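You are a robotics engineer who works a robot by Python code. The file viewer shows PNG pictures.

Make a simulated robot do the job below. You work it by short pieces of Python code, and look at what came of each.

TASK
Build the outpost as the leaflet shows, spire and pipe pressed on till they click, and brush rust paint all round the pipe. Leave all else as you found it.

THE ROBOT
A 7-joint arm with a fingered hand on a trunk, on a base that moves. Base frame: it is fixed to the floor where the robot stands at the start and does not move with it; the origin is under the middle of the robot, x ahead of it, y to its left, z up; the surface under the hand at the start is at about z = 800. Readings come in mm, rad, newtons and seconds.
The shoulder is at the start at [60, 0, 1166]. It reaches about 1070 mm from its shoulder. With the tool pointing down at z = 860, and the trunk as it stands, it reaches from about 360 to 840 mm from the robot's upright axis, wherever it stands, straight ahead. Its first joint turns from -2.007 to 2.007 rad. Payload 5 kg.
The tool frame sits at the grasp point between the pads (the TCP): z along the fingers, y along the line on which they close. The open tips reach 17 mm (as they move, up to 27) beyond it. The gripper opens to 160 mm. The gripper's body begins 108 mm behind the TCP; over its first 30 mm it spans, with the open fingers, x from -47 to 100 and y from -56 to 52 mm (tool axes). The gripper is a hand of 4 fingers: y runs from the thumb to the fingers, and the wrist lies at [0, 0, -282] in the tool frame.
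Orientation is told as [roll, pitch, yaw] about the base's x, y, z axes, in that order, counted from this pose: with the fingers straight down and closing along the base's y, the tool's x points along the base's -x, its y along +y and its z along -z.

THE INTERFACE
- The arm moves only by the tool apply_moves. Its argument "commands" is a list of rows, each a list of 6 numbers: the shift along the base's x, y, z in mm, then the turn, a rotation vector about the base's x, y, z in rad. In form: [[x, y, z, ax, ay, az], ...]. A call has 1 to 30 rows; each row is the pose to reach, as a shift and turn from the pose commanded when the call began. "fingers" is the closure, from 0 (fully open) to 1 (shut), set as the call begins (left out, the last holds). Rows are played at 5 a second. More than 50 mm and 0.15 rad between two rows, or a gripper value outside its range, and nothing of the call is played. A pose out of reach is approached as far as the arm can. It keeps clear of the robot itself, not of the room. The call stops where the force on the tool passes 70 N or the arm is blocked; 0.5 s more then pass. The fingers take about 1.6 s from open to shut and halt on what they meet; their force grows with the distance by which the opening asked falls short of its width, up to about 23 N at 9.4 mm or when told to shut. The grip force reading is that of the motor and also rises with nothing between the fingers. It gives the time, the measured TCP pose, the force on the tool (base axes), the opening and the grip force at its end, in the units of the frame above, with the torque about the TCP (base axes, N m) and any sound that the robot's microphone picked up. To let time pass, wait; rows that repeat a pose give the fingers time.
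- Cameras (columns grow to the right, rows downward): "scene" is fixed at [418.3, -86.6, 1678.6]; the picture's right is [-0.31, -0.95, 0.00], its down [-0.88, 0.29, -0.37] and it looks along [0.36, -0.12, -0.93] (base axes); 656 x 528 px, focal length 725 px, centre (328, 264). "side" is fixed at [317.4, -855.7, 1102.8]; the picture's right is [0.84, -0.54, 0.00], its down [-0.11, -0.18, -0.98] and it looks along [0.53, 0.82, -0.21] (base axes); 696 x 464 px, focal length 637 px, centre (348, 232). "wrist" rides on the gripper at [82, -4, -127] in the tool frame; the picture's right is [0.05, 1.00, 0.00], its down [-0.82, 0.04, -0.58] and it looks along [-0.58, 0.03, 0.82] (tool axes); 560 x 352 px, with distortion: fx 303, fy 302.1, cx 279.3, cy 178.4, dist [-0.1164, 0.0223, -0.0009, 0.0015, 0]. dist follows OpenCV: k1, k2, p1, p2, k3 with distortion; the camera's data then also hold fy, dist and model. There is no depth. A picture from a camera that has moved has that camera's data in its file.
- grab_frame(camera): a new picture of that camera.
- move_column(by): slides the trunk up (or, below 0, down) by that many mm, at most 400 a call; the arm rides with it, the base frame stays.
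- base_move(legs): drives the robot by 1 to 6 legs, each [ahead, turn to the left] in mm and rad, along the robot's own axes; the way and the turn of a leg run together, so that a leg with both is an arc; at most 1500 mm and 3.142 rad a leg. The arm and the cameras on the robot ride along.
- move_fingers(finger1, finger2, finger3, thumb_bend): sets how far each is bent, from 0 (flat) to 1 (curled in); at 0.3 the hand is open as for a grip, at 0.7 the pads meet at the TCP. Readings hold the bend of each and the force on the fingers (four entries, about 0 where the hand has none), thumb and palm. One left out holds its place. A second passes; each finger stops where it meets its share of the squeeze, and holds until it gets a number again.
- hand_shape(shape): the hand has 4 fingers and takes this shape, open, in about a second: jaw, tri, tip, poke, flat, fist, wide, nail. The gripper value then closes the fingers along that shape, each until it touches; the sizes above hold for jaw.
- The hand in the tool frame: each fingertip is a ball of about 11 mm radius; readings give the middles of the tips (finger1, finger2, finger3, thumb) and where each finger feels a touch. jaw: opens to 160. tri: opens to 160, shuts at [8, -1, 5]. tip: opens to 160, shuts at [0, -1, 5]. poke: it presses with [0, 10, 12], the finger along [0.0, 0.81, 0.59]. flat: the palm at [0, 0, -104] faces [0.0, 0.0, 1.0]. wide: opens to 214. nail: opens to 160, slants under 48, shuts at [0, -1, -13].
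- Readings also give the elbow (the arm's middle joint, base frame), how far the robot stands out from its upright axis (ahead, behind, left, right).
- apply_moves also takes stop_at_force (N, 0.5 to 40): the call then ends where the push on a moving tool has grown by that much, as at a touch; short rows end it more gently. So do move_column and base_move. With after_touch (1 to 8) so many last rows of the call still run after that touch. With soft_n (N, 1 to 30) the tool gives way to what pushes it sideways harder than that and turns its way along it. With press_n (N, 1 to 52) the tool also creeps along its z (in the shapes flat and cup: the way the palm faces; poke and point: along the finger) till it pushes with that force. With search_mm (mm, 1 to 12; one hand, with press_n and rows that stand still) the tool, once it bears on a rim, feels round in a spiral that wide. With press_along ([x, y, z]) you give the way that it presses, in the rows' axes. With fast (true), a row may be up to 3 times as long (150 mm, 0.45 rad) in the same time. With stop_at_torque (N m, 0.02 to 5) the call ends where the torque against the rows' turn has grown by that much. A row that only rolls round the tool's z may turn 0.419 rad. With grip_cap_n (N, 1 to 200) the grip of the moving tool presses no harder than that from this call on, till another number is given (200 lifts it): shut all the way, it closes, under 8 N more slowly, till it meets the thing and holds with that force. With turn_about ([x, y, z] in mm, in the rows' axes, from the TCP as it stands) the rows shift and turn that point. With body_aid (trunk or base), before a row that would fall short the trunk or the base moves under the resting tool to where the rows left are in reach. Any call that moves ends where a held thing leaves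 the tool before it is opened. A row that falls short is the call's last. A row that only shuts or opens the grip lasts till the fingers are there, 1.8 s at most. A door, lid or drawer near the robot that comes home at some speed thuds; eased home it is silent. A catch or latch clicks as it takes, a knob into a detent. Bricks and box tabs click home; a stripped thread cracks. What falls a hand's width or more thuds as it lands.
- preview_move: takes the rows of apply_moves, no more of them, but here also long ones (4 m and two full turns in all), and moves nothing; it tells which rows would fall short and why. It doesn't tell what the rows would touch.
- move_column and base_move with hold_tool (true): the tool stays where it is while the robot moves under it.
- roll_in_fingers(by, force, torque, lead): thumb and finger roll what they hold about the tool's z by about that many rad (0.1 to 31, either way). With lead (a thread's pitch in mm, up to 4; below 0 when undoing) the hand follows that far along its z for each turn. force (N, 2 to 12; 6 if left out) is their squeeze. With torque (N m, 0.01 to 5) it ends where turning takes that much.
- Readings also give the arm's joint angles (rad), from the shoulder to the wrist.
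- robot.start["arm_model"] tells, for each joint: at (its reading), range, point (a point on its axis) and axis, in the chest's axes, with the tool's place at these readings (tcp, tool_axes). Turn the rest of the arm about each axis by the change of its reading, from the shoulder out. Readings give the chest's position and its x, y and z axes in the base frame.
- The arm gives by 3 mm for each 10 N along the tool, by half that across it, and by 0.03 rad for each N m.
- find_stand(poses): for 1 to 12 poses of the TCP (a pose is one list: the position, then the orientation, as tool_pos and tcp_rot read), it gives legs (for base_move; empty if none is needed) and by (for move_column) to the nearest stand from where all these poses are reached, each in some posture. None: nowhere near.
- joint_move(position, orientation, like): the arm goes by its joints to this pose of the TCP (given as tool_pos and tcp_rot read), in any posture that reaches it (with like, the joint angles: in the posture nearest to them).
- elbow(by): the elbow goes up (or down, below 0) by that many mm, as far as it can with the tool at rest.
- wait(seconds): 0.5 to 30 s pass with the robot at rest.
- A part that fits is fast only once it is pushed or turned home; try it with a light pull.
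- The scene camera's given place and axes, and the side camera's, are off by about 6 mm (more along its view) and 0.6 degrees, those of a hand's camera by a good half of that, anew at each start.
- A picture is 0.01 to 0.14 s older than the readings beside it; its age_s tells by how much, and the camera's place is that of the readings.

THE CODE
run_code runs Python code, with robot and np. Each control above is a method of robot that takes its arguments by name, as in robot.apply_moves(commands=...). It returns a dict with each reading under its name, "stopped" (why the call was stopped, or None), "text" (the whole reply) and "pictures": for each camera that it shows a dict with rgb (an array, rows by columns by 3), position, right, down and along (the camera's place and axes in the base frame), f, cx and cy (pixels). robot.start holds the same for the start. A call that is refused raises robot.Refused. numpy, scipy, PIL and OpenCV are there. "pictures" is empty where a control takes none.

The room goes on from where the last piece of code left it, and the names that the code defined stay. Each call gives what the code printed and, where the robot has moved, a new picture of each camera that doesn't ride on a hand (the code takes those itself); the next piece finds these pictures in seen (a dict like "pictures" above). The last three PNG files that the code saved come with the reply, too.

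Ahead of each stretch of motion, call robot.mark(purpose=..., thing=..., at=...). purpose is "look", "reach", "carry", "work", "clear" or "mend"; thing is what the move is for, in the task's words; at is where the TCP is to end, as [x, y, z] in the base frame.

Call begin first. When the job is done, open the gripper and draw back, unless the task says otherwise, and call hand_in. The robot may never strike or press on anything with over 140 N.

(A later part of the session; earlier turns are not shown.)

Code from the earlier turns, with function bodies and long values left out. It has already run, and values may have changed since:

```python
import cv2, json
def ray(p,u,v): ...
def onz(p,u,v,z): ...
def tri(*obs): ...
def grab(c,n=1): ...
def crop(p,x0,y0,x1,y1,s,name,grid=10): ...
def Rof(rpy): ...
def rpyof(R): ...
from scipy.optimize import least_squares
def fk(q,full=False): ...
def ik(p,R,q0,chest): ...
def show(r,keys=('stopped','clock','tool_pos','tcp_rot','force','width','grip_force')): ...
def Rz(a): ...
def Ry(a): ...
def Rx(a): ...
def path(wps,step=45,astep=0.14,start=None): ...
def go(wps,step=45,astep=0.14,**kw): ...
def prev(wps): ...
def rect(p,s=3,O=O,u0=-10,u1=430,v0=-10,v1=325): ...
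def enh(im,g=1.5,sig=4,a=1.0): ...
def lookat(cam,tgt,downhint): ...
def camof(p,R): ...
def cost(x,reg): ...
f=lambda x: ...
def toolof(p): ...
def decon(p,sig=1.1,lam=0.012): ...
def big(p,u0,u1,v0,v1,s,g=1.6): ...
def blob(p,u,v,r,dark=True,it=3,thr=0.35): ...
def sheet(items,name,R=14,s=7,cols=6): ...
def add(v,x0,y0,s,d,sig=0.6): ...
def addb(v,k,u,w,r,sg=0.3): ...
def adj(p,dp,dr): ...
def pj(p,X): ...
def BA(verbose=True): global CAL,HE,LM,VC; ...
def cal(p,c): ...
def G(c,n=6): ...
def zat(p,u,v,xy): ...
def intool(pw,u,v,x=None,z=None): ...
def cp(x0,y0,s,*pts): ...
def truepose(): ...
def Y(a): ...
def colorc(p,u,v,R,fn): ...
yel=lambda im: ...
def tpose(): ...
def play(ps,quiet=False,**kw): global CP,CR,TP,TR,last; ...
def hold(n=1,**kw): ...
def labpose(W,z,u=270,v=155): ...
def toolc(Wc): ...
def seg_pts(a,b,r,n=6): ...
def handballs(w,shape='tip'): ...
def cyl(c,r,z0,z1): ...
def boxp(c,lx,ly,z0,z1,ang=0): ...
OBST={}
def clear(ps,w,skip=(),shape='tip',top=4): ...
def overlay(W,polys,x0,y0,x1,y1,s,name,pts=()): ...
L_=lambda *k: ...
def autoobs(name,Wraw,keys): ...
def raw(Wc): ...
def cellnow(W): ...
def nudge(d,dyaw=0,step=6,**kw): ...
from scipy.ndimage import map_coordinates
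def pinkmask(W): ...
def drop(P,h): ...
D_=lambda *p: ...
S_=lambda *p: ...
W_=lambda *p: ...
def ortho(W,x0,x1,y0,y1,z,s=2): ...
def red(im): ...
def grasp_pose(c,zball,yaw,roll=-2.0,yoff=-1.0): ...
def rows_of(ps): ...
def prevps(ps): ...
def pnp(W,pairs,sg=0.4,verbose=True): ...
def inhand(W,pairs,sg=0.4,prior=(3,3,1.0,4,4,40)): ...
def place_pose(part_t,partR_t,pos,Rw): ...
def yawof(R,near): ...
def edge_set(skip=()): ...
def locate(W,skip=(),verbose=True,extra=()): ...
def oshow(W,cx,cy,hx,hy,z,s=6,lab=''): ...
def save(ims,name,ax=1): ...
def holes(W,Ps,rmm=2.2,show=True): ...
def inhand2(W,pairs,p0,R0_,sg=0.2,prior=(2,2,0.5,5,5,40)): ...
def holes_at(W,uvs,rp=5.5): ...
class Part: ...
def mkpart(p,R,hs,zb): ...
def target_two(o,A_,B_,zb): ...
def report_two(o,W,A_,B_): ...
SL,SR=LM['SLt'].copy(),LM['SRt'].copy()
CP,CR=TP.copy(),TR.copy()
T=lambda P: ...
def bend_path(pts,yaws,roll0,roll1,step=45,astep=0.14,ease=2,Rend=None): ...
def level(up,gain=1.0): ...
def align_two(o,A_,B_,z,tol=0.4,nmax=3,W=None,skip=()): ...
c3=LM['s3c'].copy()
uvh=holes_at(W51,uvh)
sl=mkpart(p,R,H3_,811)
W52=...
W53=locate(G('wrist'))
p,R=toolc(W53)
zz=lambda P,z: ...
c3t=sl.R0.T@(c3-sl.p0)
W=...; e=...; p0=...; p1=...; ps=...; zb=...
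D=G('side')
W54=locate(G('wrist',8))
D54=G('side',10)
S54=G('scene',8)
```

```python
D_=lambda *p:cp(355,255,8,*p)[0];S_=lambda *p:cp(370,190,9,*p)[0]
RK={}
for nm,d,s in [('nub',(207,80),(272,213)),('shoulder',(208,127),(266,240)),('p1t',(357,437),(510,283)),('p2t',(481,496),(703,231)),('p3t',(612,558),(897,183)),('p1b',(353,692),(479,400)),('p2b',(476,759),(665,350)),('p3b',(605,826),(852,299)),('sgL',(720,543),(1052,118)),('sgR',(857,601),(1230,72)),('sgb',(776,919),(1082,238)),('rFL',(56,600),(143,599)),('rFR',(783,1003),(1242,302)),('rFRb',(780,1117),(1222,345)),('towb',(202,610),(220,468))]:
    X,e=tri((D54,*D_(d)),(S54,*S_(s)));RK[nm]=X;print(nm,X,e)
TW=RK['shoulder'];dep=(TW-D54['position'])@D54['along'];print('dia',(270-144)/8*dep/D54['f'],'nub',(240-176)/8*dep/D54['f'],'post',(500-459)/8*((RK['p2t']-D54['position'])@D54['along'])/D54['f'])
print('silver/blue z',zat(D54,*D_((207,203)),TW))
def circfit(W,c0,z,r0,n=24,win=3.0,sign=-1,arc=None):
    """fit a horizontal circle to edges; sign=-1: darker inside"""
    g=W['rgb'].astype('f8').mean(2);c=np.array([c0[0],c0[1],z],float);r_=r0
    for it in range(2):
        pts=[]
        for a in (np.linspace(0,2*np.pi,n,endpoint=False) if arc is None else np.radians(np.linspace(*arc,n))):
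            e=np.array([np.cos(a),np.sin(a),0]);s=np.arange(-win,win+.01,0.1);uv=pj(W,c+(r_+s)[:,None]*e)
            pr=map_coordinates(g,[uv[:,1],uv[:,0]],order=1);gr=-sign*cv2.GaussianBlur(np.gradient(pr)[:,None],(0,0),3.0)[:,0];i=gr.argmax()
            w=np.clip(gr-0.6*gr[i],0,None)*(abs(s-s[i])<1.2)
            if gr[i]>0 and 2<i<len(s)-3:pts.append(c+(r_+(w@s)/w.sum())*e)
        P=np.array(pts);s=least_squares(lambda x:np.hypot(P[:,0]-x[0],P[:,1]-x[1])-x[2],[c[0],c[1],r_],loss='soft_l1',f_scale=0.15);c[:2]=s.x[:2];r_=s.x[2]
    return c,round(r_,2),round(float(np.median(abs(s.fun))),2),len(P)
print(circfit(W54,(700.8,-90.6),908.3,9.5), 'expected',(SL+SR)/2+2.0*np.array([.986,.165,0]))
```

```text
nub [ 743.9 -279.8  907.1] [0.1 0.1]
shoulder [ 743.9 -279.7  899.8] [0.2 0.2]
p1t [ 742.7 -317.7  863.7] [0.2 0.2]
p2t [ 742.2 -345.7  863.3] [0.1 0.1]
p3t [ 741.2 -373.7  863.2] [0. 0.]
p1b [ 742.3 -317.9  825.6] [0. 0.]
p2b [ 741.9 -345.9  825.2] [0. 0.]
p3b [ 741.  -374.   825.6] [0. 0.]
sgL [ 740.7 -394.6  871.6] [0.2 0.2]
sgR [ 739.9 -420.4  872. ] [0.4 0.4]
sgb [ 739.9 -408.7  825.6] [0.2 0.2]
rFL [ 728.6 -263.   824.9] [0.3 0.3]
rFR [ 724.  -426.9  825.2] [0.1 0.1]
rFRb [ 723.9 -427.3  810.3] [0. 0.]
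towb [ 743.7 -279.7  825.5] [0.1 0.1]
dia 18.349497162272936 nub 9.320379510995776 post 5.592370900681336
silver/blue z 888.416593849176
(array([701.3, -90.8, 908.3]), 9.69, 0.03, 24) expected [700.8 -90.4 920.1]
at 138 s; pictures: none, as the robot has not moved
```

```python
HOLE=np.array([701.3,-90.8,908.3]);TWc=np.array([743.85,-279.7])
OBST['tower']=cyl(TWc,9,826,907);OBST['rack']=boxp((741.3,-345),30,164,812,825.3,-1.6)
for i in(1,2,3):OBST[f'post{i}']=cyl(RK[f'p{i}t'],2.8,826,863.5)
del OBST['posts'];OBST['sign']=np.vstack([boxp((740.2,-407.6),6,27,852,872,-1.6),cyl(RK['sgb'],3.5,826,855)])
gp,gR=grasp_pose(TWc,886,-270,roll=-2.0,yoff=-1)
hp=gp+[0,0,40]
ps=bend_path([[655,-140,975],[645,-220,975],[715,-272,960],hp],[-104,-135,-215,-265,-270],-1,-2,ease=1)
clear(ps,52);clear([(gp,gR)],38,skip=('tower',));print(len(ps))
robot.mark(purpose='reach',thing='tower',at=[float(x) for x in gp])
if prevps(ps):
    r=play(ps,fingers=1-38/160);print(r['joint angles'],r['fingertips'])
    W55=locate(G('wrist',8));overlay(W55,[np.array([[TWc[0]+9*np.cos(a),TWc[1]+9*np.sin(a),z] for a in np.linspace(0,6.28,24)]) for z in(900,825.3)],150,0,400,230,5,'a.png')
```

```text
clearance [('tower', 22.9), ('stand', 23.3), ('skR', 33.8), ('slab3', 39.2)]
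clearance [('stand', 28.0), ('post1', 40.2), ('rack', 52.2), ('post2', 62.2)]
22
every row is in reach
t 142.4 true [ 742.  -282.   931.5] err [-1.1 -2.3 -1.8] [-4.  6. -1.] F [-0.5, 1.1, -0.4] w 36.7 grip 0.0 ff [0.1, 0.1, 0.1, 0.0, 0.0, 0.0] 
[-0.101, 1.045, -0.864, 1.684, 0.649, 1.08, 1.7] [[29.8, 121.8, -11.5], [-0.4, 29.4, 7.0], [-30.1, 122.0, -13.3], [-0.2, -32.7, 4.4]]
locate [ 1.5 -0.1 -0.4] [-0.2 -0.8  0.1] [('H2', 0.1, 0.1), ('H3', -0.0, 0.0), ('Q', 0.1, -0.0)] {'B1': (12, -0.5), 'B2': (12, -0.4), 'bB': (8, -0.4), 'bL': (1, -0.1)}
at 142 s; pictures: scene, side, a.png
```

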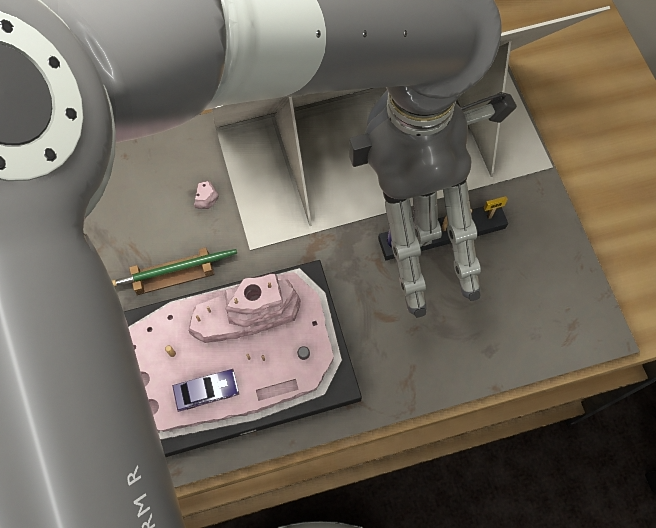

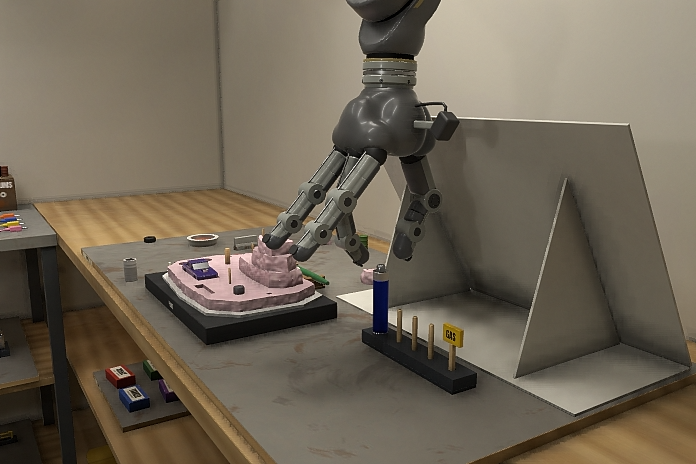

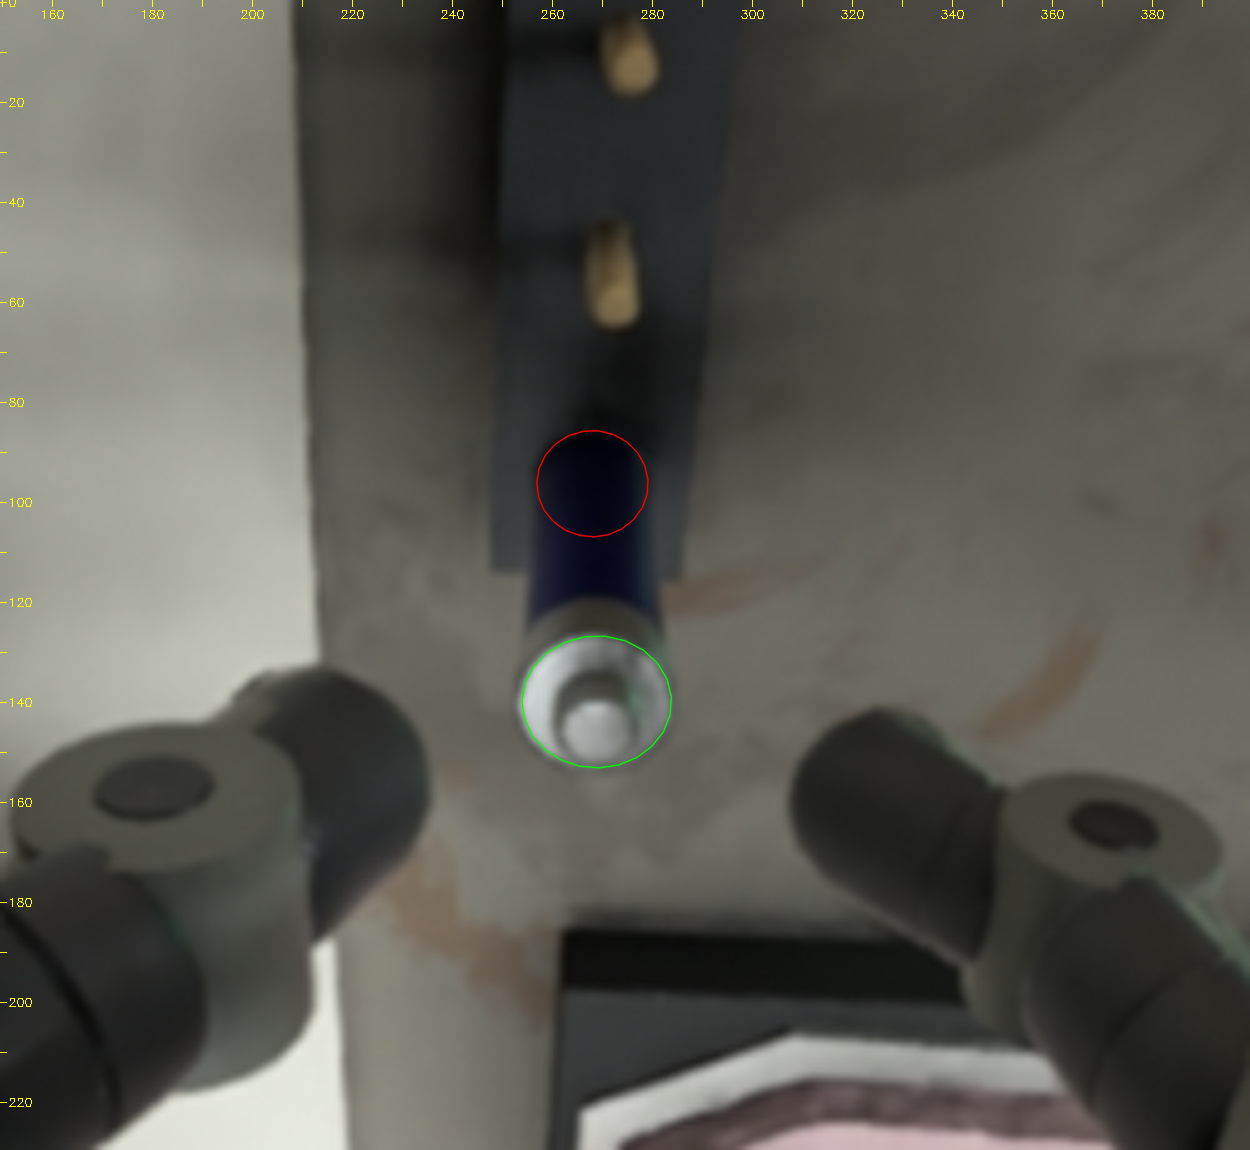

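```python
def goto_true(gp,gR,W,tol=0.6,step=12,loc=lambda:locate(G('wrist'),verbose=False),gain=(0.8,0.8,0.6),**kw):
    err=toolc(W)[0]-CP
    r=go([(gp-err*np.array(gain),gR)],step=step,**kw)
    W=loc();e=gp-toolc(W)[0];print('   miss',e)
    if not r['stopped'] and (np.linalg.norm(e[:2])>tol or abs(e[2])>1.5):
        nudge(e*0.8,quiet=True);W=loc();e=gp-toolc(W)[0];print('   miss',e)
    return W
W56=goto_true(gp,gR,W55,tol=0.7)
r=hold(1,fingers=1.0,grip_cap_n=8);print(r['fingertips'])
W57=locate(G('wrist'),verbose=False)
ring=lambda c,r_,z:np.array([[c[0]+r_*np.cos(a),c[1]+r_*np.sin(a),z] for a in np.linspace(0,6.28,32)])
overlay(W57,[ring(TWc,9,900),ring(TWc,9,825.3),ring(TWc,4.5,907.3)],190,70,350,220,6,'a.png')
D=G('side');crop(D,335,240,425,345,9,'b.png');
```

```text
t 143.5 true [ 743.  -279.   893.4] err [ 0.2 -1.2 -1.3] [-2.  6. -1.] F [0.0, -0.1, 0.1] w 36.7 grip 0.0 ff [0.0, 0.1, 0.1, 0.0, 0.0, 0.1] 
   miss [ 0.8 -0.5 -0. ]
   miss [ 0.7 -0.6  0.1]
t 145.5 true [ 743.  -278.9  893.2] err [-0.3 -0.7 -1.4] [-3.  5. -1.] F [0.8, -0.3, -0.8] w 13.6 grip 8.7 ff [0.1, 7.3, 0.0, 0.1, 7.3, 0.0] 
   >> mean force: [0.03, -0.17, 0.08]
   >> touch: [-, [0.5, 9.1, 5.6], -, [0.7, -9.7, 4.2]]
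[[29.8, 113.0, -5.8], [0.1, 17.2, 6.7], [-29.8, 111.6, -3.6], [-0.8, -19.7, 4.1]]
at 146 s; pictures: scene, side, a.png, b.png
```

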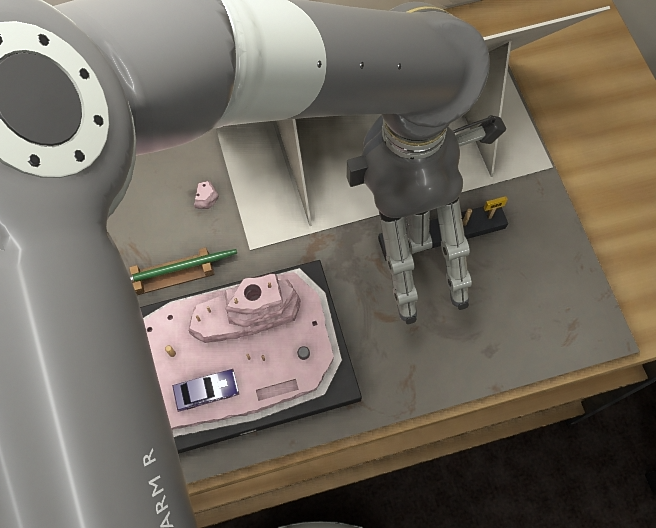

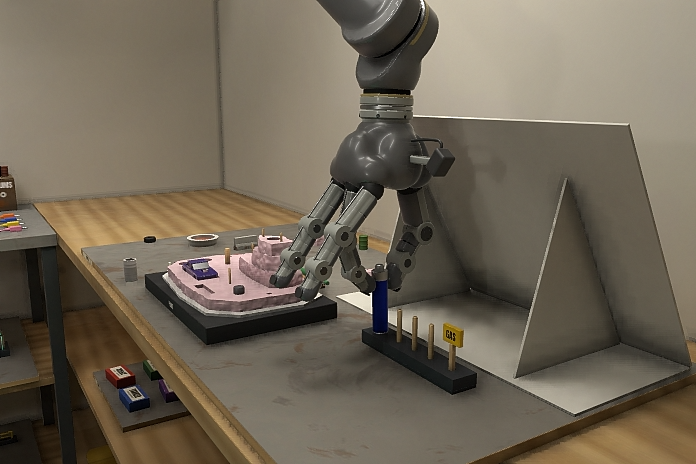

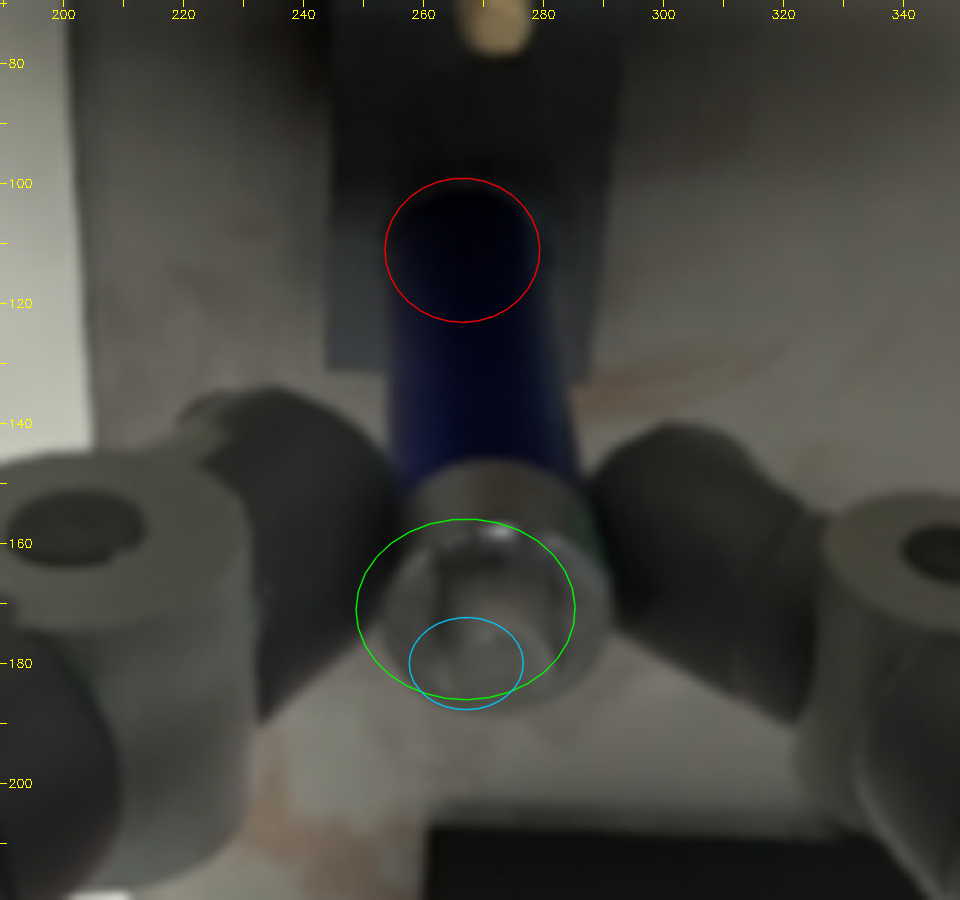

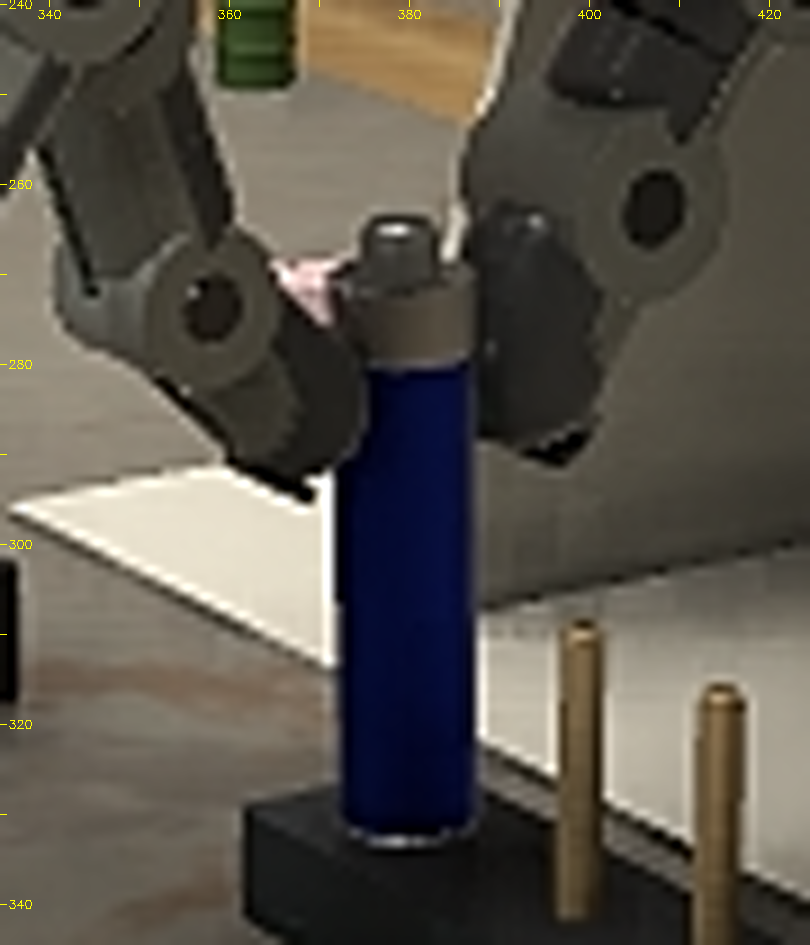

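```python
robot.mark(purpose='carry',thing='tower',at=[701,-91,953])
r=go([(CP+[0,0,8],None)],step=4,stop_at_force=6)
if not r['stopped']: r=go([(CP+[0,0,26],None)],step=9)
W58=locate(G('wrist',8));D58=G('side',8);S58=G('scene',6)
crop(W58,220,80,320,210,7,'a.png',5);crop(D58,345,215,425,345,8,'b.png',5);
```

```text
t 146.4 true [ 742.3 -279.8  902.3] err [-1.  -1.6 -0.4] [-2.  6. -1.] F [-0.2, 0.7, -0.6] w 13.6 grip 7.6 ff [0.0, 7.4, 0.1, 0.0, 7.1, 0.0] 
   >> touch: [-, [0.9, 9.3, 5.9], -, [0.4, -9.8, 4.3]]
t 147.5 true [ 742.8 -279.7  927.3] err [-0.5 -1.5 -1.4] [-3.  5. -0.] F [-0.4, 0.5, -0.8] w 13.6 grip 7.5 ff [0.0, 7.2, 0.0, 0.1, 7.2, 0.0] 
   >> touch: [-, [1.4, 9.4, 6.4], -, [0.9, -10.0, 4.0]]
locate [ 0.8  0.  -0. ] [-0.  -0.5  0.2] [('H2', 0.0, -0.0), ('H3', -0.0, 0.1), ('Q', 0.0, 0.0)] {'B1': (12, -0.5), 'B2': (12, -0.4)}
at 148 s; pictures: scene, side, a.png, b.png
```

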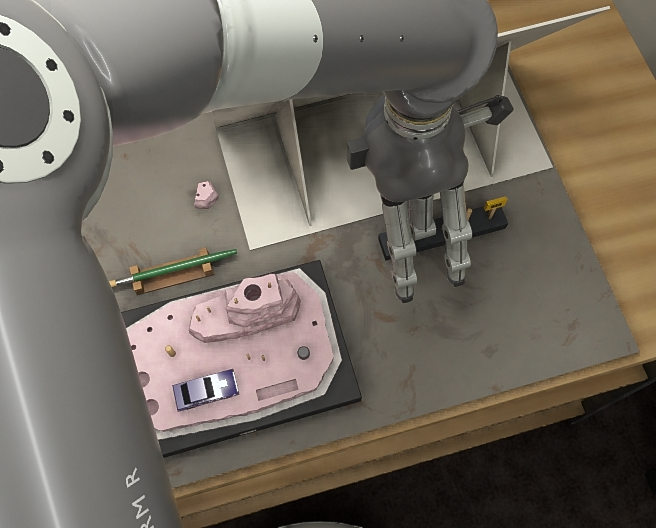

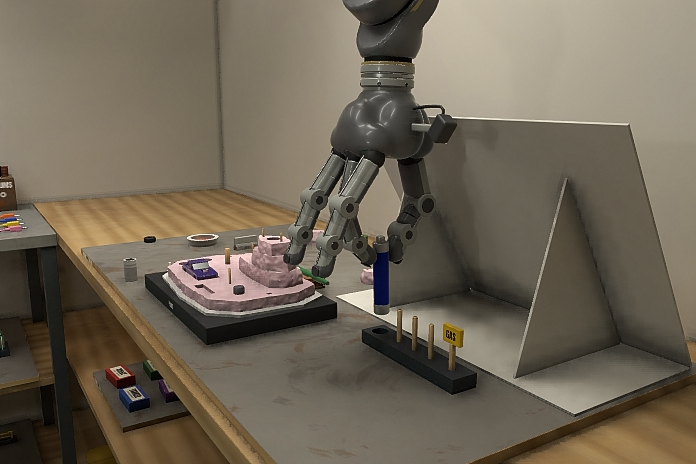

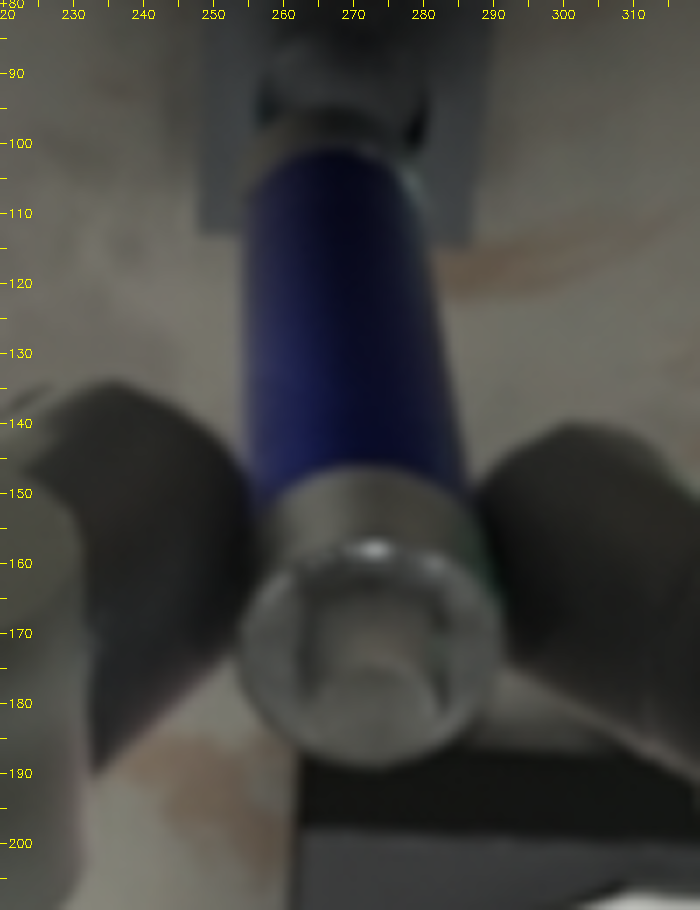

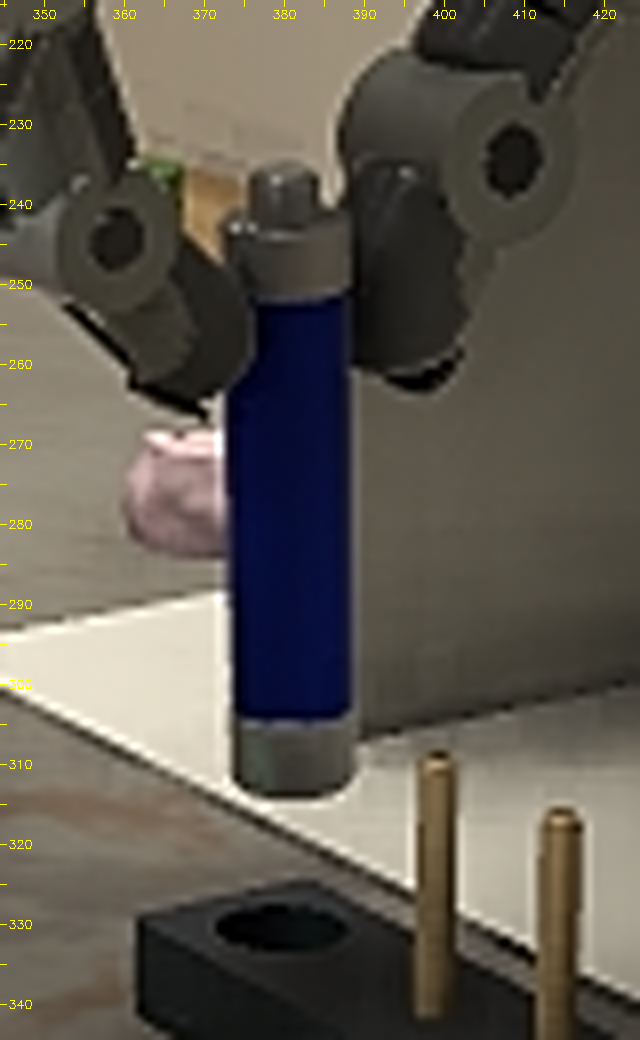

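```python
top,e1=tri((W58,272.4,173.0),(D58,380.6,242.2));bot,e2=tri((W58,267,106.6),(D58,381.1,312.2));print(top,e1,bot,e2,np.linalg.norm(top-bot))
p,R=toolc(W58)
tw=Part();tw.top=R.T@(top-p);tw.bot=R.T@(bot-p);print(tw.top,tw.bot)
def target_axis(o,P,R):
    """tool pose that stands the part's axis upright with its bottom at P"""
    up=R@(o.top-o.bot);up/=np.linalg.norm(up);R2=level(up)@R;return np.array(P)-R2@o.bot,R2
def report_axis(o,W,P):
    p,R=toolc(W);b=p+R@o.bot;up=R@(o.top-o.bot);up/=np.linalg.norm(up);print('bottom',b,'off',(P-b)[:2],'tilt',np.round(up[:2]*1000));return (P-b)[:2],b[2],up
pp,pR=target_axis(tw,[*HOLE[:2],916],Y(-270)@Rx(-2));print(pp,np.degrees(rpyof(pR)))
del OBST['tower']
ps=bend_path([[715,-268,955],[695,-200,1005],[698,-120,1018],pp+[0,0,14],pp],[-270]*6,-2,-2,step=30,Rend=pR)
clear(ps,18);print(len(ps),[np.round(p+R@tw.bot) for p,R in ps[-8:]])
if prevps(ps):
    r=play(ps);print(r['joint angles'])
    if not r['stopped']:
        W59=locate(G('wrist',8));e,zb,up=report_axis(tw,W59,HOLE);D59=G('side',8);p,R=toolc(W59)
        b=p+R@tw.bot;t=p+R@tw.top
        overlay(W59,[ring(HOLE,9.69,908.3),ring(b,9,b[2]),ring(t,9.2,t[2])],220,70,320,200,7,'a.png')
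        overlay(D59,[ring(HOLE,9.69,908.3),ring(b,9,b[2]),ring(t,9.2,t[2])],240,155,310,255,9,'b.png')
```

```text
[ 743.  -280.   934.1] [0.6 0.6] [ 745.2 -279.7  848.6] [0.3 0.3] 85.52130630169957
[ 0.3  0.9 -6.8] [-0.3 -4.5 78.5]
[701.8 -90.5 994.7] [ 3.7  0.4 90. ]
clearance [('stand', 30.4), ('skR', 61.7), ('skL', 62.6), ('post1', 64.8)]
11 [array([ 702., -238.,  906.]), array([ 697., -214.,  921.]), array([ 696., -187.,  930.]), array([ 696., -159.,  936.]), array([ 697., -131.,  939.]), array([ 700., -103.,  937.]), array([701., -91., 926.]), array([701., -91., 916.])]
every row is in reach
t 150.1 true [702.1 -93.9 992.3] err [ 0.3 -3.4 -2.4] [-2.  7. -4.] F [-0.4, -0.7, 0.2] w 13.6 grip 7.8 ff [0.1, 7.2, 0.1, 0.0, 7.2, 0.0] 
   >> touch: [-, [1.3, 9.0, 6.4], -, [1.0, -10.6, 3.3]]
[-0.614, 0.82, -1.002, 2.028, 0.595, 1.047, 1.963]
locate [ 0.9  0.7 -0.3] [-0.9  0.2 -1.5] [('H1', 0.2, 0.1), ('H2', 0.0, 0.1), ('Q', -0.1, 0.1), ('rSa', -0.0, -0.2)] {'B1': (12, -0.1), 'B2': (9, 0.0), 'bB': (9, -0.1), 'bF': (9, 0.1), 'bL': (3, -0.0), 'bR': (3, -0.2)}
bottom [701.9 -93.4 913.4] off [-0.6  2.6] tilt [7. 1.]
at 150 s; pictures: scene, side, a.png, b.png
```

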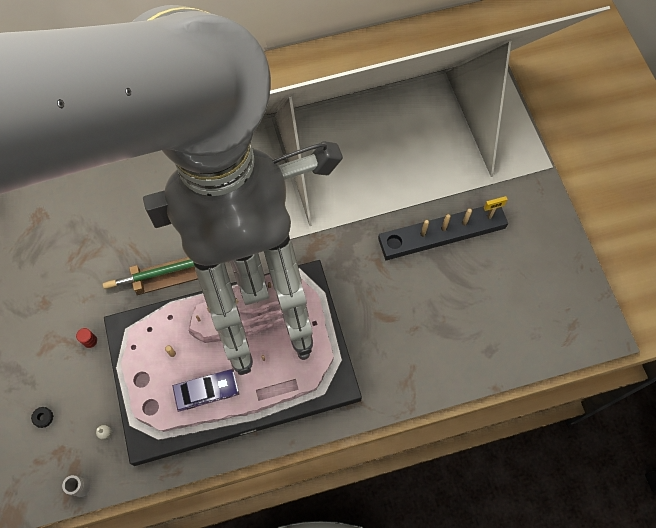

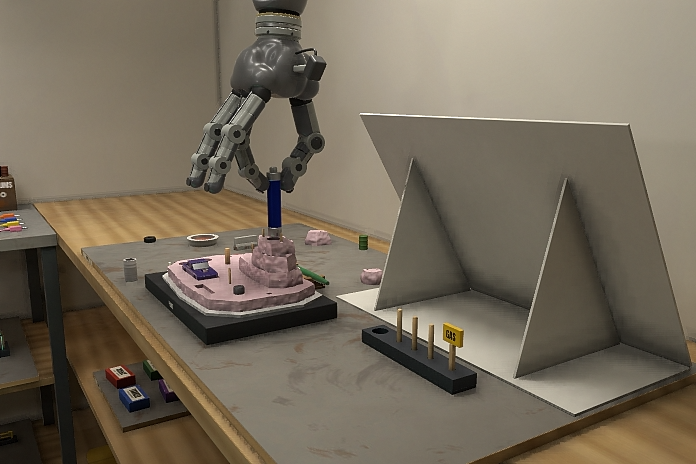

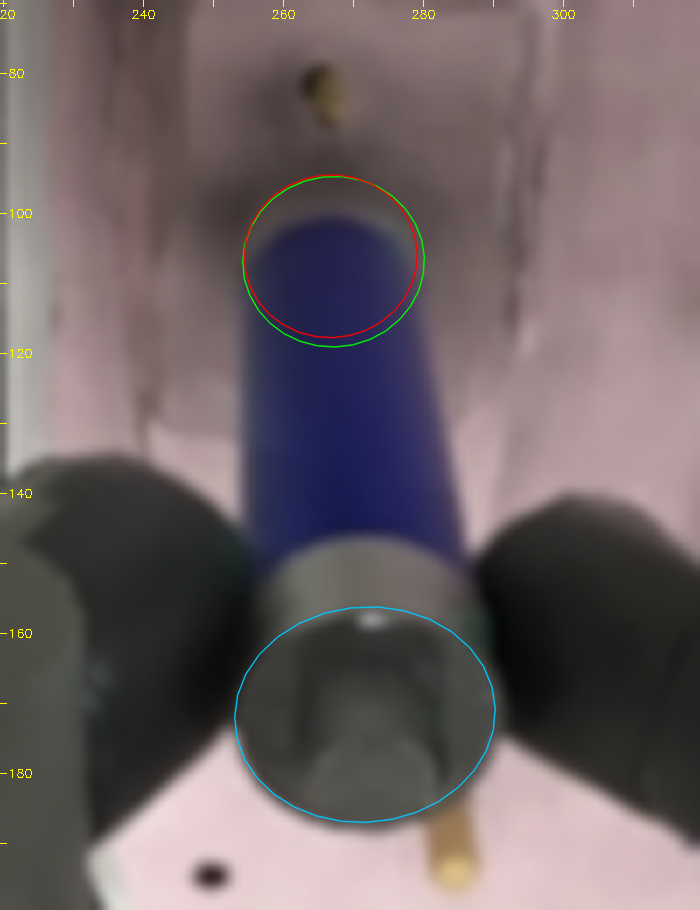

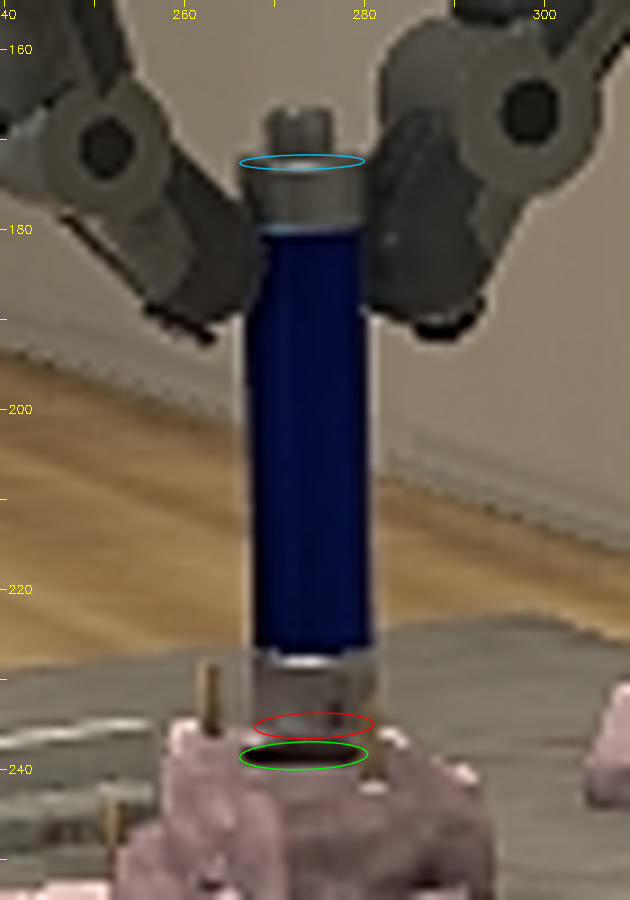

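```python
def align_axis(o,P,z,W=None,tol=0.45,nmax=3,skip=(),lev=True,gain=0.85):
    for i in range(nmax+1):
        if W is None: W=locate(G('wrist'),verbose=False,skip=skip)
        e,zb,up=report_axis(o,W,P)
        if i==nmax or (i>0 and np.linalg.norm(e)<tol): return e,zb,W
        p,R=toolc(W);dR=level(up) if (i==0 and lev) else np.eye(3);arm=R@o.bot
        dz=z-zb if i==0 else min(0,max(-0.4,z-0.8-zb))
        go([(CP+np.array([*(e*(1 if i==0 else gain)),dz])-(dR@arm-arm),dR@CR)],step=6,quiet=True);W=None
e,zb,W=align_axis(tw,HOLE,910.5,W59,nmax=2)
if np.linalg.norm(e)<0.8:
    robot.mark(purpose='work',thing='tower',at=[701,-91,951])
    p0=CP+[*(e*0.6),-0.8];p1=p0+[0,0,-6]
    r=play(path([(p0,None),(p1,None)],step=1.2),stop_at_force=3)
    W=locate(G('wrist'),verbose=False);e,zb,up=report_axis(tw,W,HOLE)
    D=G('side');crop(D,240,155,310,255,9,'b.png')
```

```text
bottom [701.9 -93.4 913.4] off [-0.6  2.6] tilt [7. 1.]
bottom [700.8 -91.8 911.3] off [0.5 1. ] tilt [-3.  2.]
bottom [701.4 -89.9 910.9] off [-0.1 -0.9] tilt [-3.  3.]
at 151 s; pictures: scene, side
```

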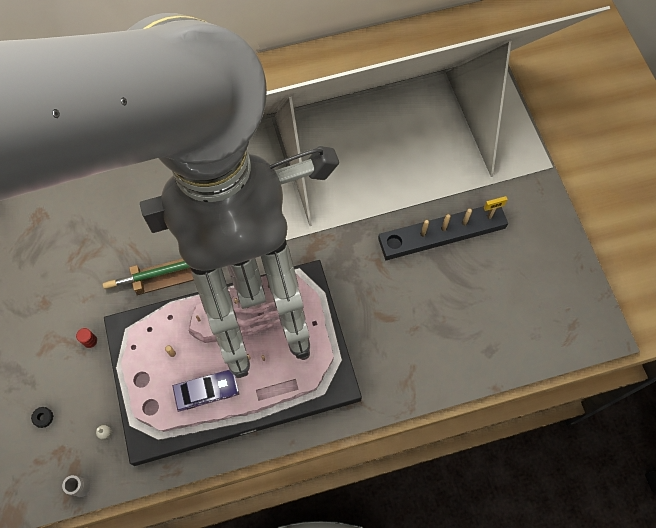

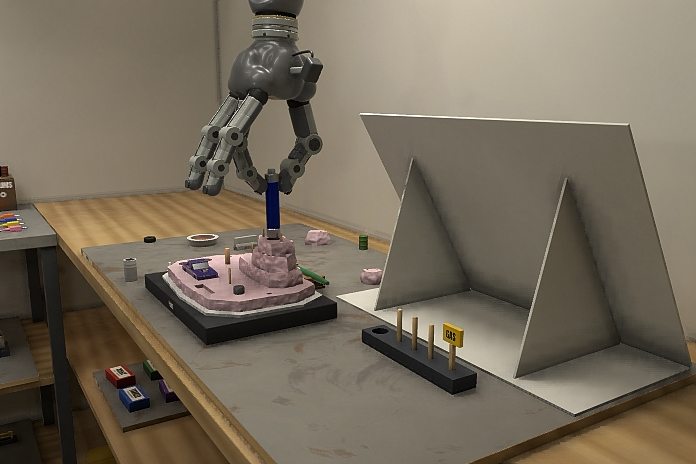

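```python
robot.mark(purpose='work',thing='tower',at=[701,-91,951])
p0=CP+[*(e*0.65),-0.8];p1=p0+[0,0,-6.5]
r=play(path([(p0,None),(p1,None)],step=1.2),stop_at_force=3)
W=locate(G('wrist'),verbose=False);e,zb,up=report_axis(tw,W,HOLE)
D=G('side');crop(D,240,155,310,255,9,'b.png')
if zb<905.5 and not r['stopped']:
    p0=CP+[*(e*0.5),-4];p1=CP+[*(e*0.5),877-zb]
    ps=path([(p0,None),(p1,None)],step=3.5)+path([(p1+[0,0,-8],None)],step=1.25,start=(p1,CR))
    r=play(ps,stop_at_force=4)
    W=locate(G('wrist'),verbose=False);e,zb,up=report_axis(tw,W,HOLE)
    D=G('side');crop(D,240,175,310,275,9,'c.png')
```

```text
t 152.9 true [701.1 -88.  983.5] err [ 0.  -0.3 -0.6] [-4.  4. -1.] F [1.1, 0.3, 0.5] w 13.6 grip 8.1 ff [0.0, 7.2, 0.0, 0.1, 7.2, 0.0] 
   >> touch: [-, [2.1, 9.0, 5.8], -, [1.3, -9.8, 4.3]]
bottom [700.9 -89.3 904.2] off [ 0.4 -1.5] tilt [-3.  3.]
t 156.8 true [701.1 -89.4 950.7] err [-0.1 -1.   0. ] [-3.  4. -1.] F [-0.4, 0.7, 1.1] w 13.8 grip 7.8 ff [0.0, 8.2, 0.0, 0.0, 8.3, 0.1] STOP stopped in row 16: the force on the tool changed by as much as was ask
   >> touch: [-, [2.4, 9.9, 5.7], -, [0.7, -9.5, 4.2]]
bottom [701.6 -91.  871.8] off [-0.3  0.2] tilt [-2.  3.]
at 157 s; pictures: scene, side, b.png, c.png
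```

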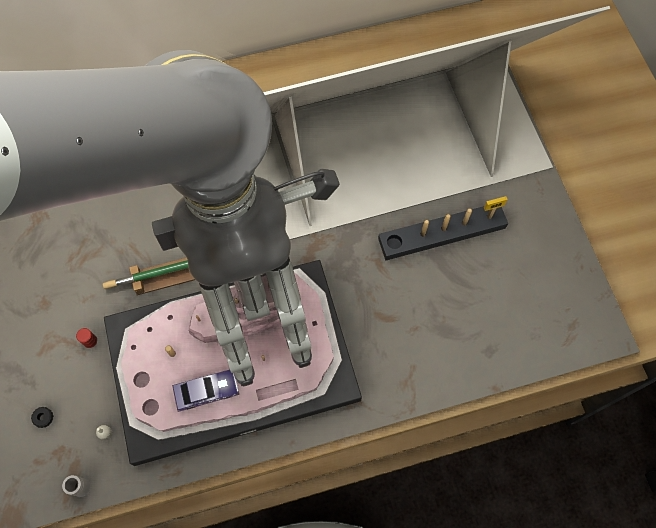

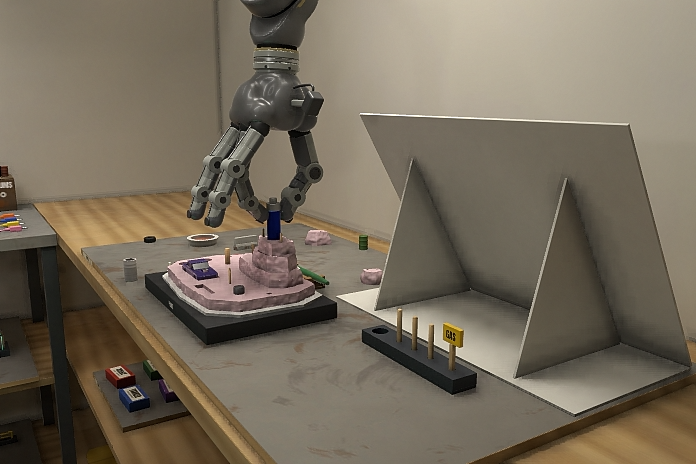

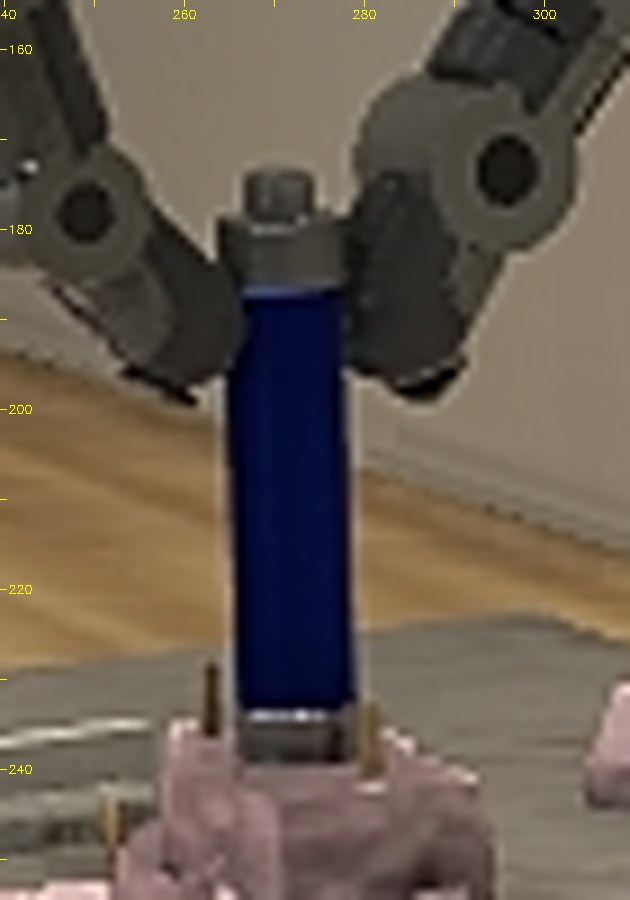

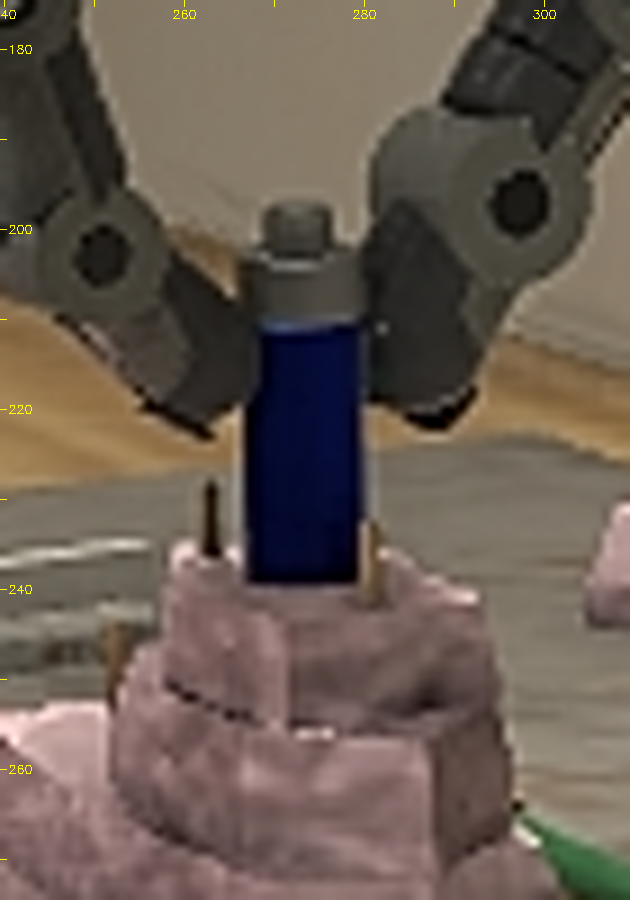

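```python
robot.mark(purpose='clear',thing='tower',at=[701,-89,995])
r=play([(CP.copy(),CR.copy())]*2+path([(CP+[0,0,44],None)],step=15),fingers=1-34/160)
W60=locate(G('wrist',8));D60=G('side',10)
OBST['tower']=cyl(HOLE,9,908,965)
SP=np.array([621.1,118.6])
gp,gR=grasp_pose(SP,824.5,-270,roll=-1.0,yoff=-0.5);hp=gp+[0,0,42]
ps=bend_path([[680,-30,995],[630,95,925],hp+[0,0,12],hp],[-270]*5,-2,-1,ease=1)
clear(ps,34);clear([(gp,gR)],34,skip=('spire',));print(len(ps))
robot.mark(purpose='reach',thing='spire',at=[float(x) for x in gp])
if prevps(ps):
    r=play(ps);print(r['joint angles'],r['fingertips'])
    W61=locate(G('wrist',8));crop(W61,0,0,560,352,2.4,'a.png',20)
crop(W60,230,90,310,180,9,'b.png',5);crop(D60,250,185,300,245,14,'c.png',5);
```

```text
t 159.0 true [699.6 -88.6 994.2] err [-1.7 -0.2 -0.5] [-6.  1. -1.] F [-0.2, -0.2, 0.2] w 33.1 grip 0.0 ff [0.0, 0.0, 0.0, 0.0, 0.0, 0.0] 
locate [ 0.7 -0.6 -0.1] [-0.4 -0.1  0.1] [('H1', 0.1, 0.1), ('H2', -0.0, 0.1), ('H3', 0.0, -0.0), ('rSa', 0.0, -0.4)] {'B1': (12, -0.1), 'B2': (12, -0.1), 'bB': (9, -0.1), 'bF': (9, 0.1), 'bL': (3, -0.2), 'bR': (3, -0.1)}
clearance [('tower', 19.9), ('spire', 22.3), ('pipe', 27.9), ('foam', 32.4)]
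clearance [('pipe', 16.7), ('foam', 28.6), ('tyre1', 42.9), ('red', 50.9)]
8
every row is in reach
t 161.0 true [622.  116.5 875.1] err [ 1.2 -2.1  1.3] [-4.  7. -5.] F [-0.4, 0.6, 0.3] w 33.1 grip 0.0 ff [0.1, 0.0, 0.0, 0.0, 0.0, 0.0] 
[-1.019, 0.927, -0.773, 2.244, 1.152, 0.723, 2.147] [[30.2, 124.8, -15.3], [0.0, 27.4, 7.0], [-30.6, 122.7, -12.5], [-0.2, -29.1, 3.2]]
locate [ 0.6  0.7 -2.2] [ 0.1 -0.2 -0.2] [('H1', -0.3, 0.1)] {'B1': (12, 1.1), 'B2': (11, 1.1)}
at 161 s; pictures: scene, side, a.png, b.png, c.png
```

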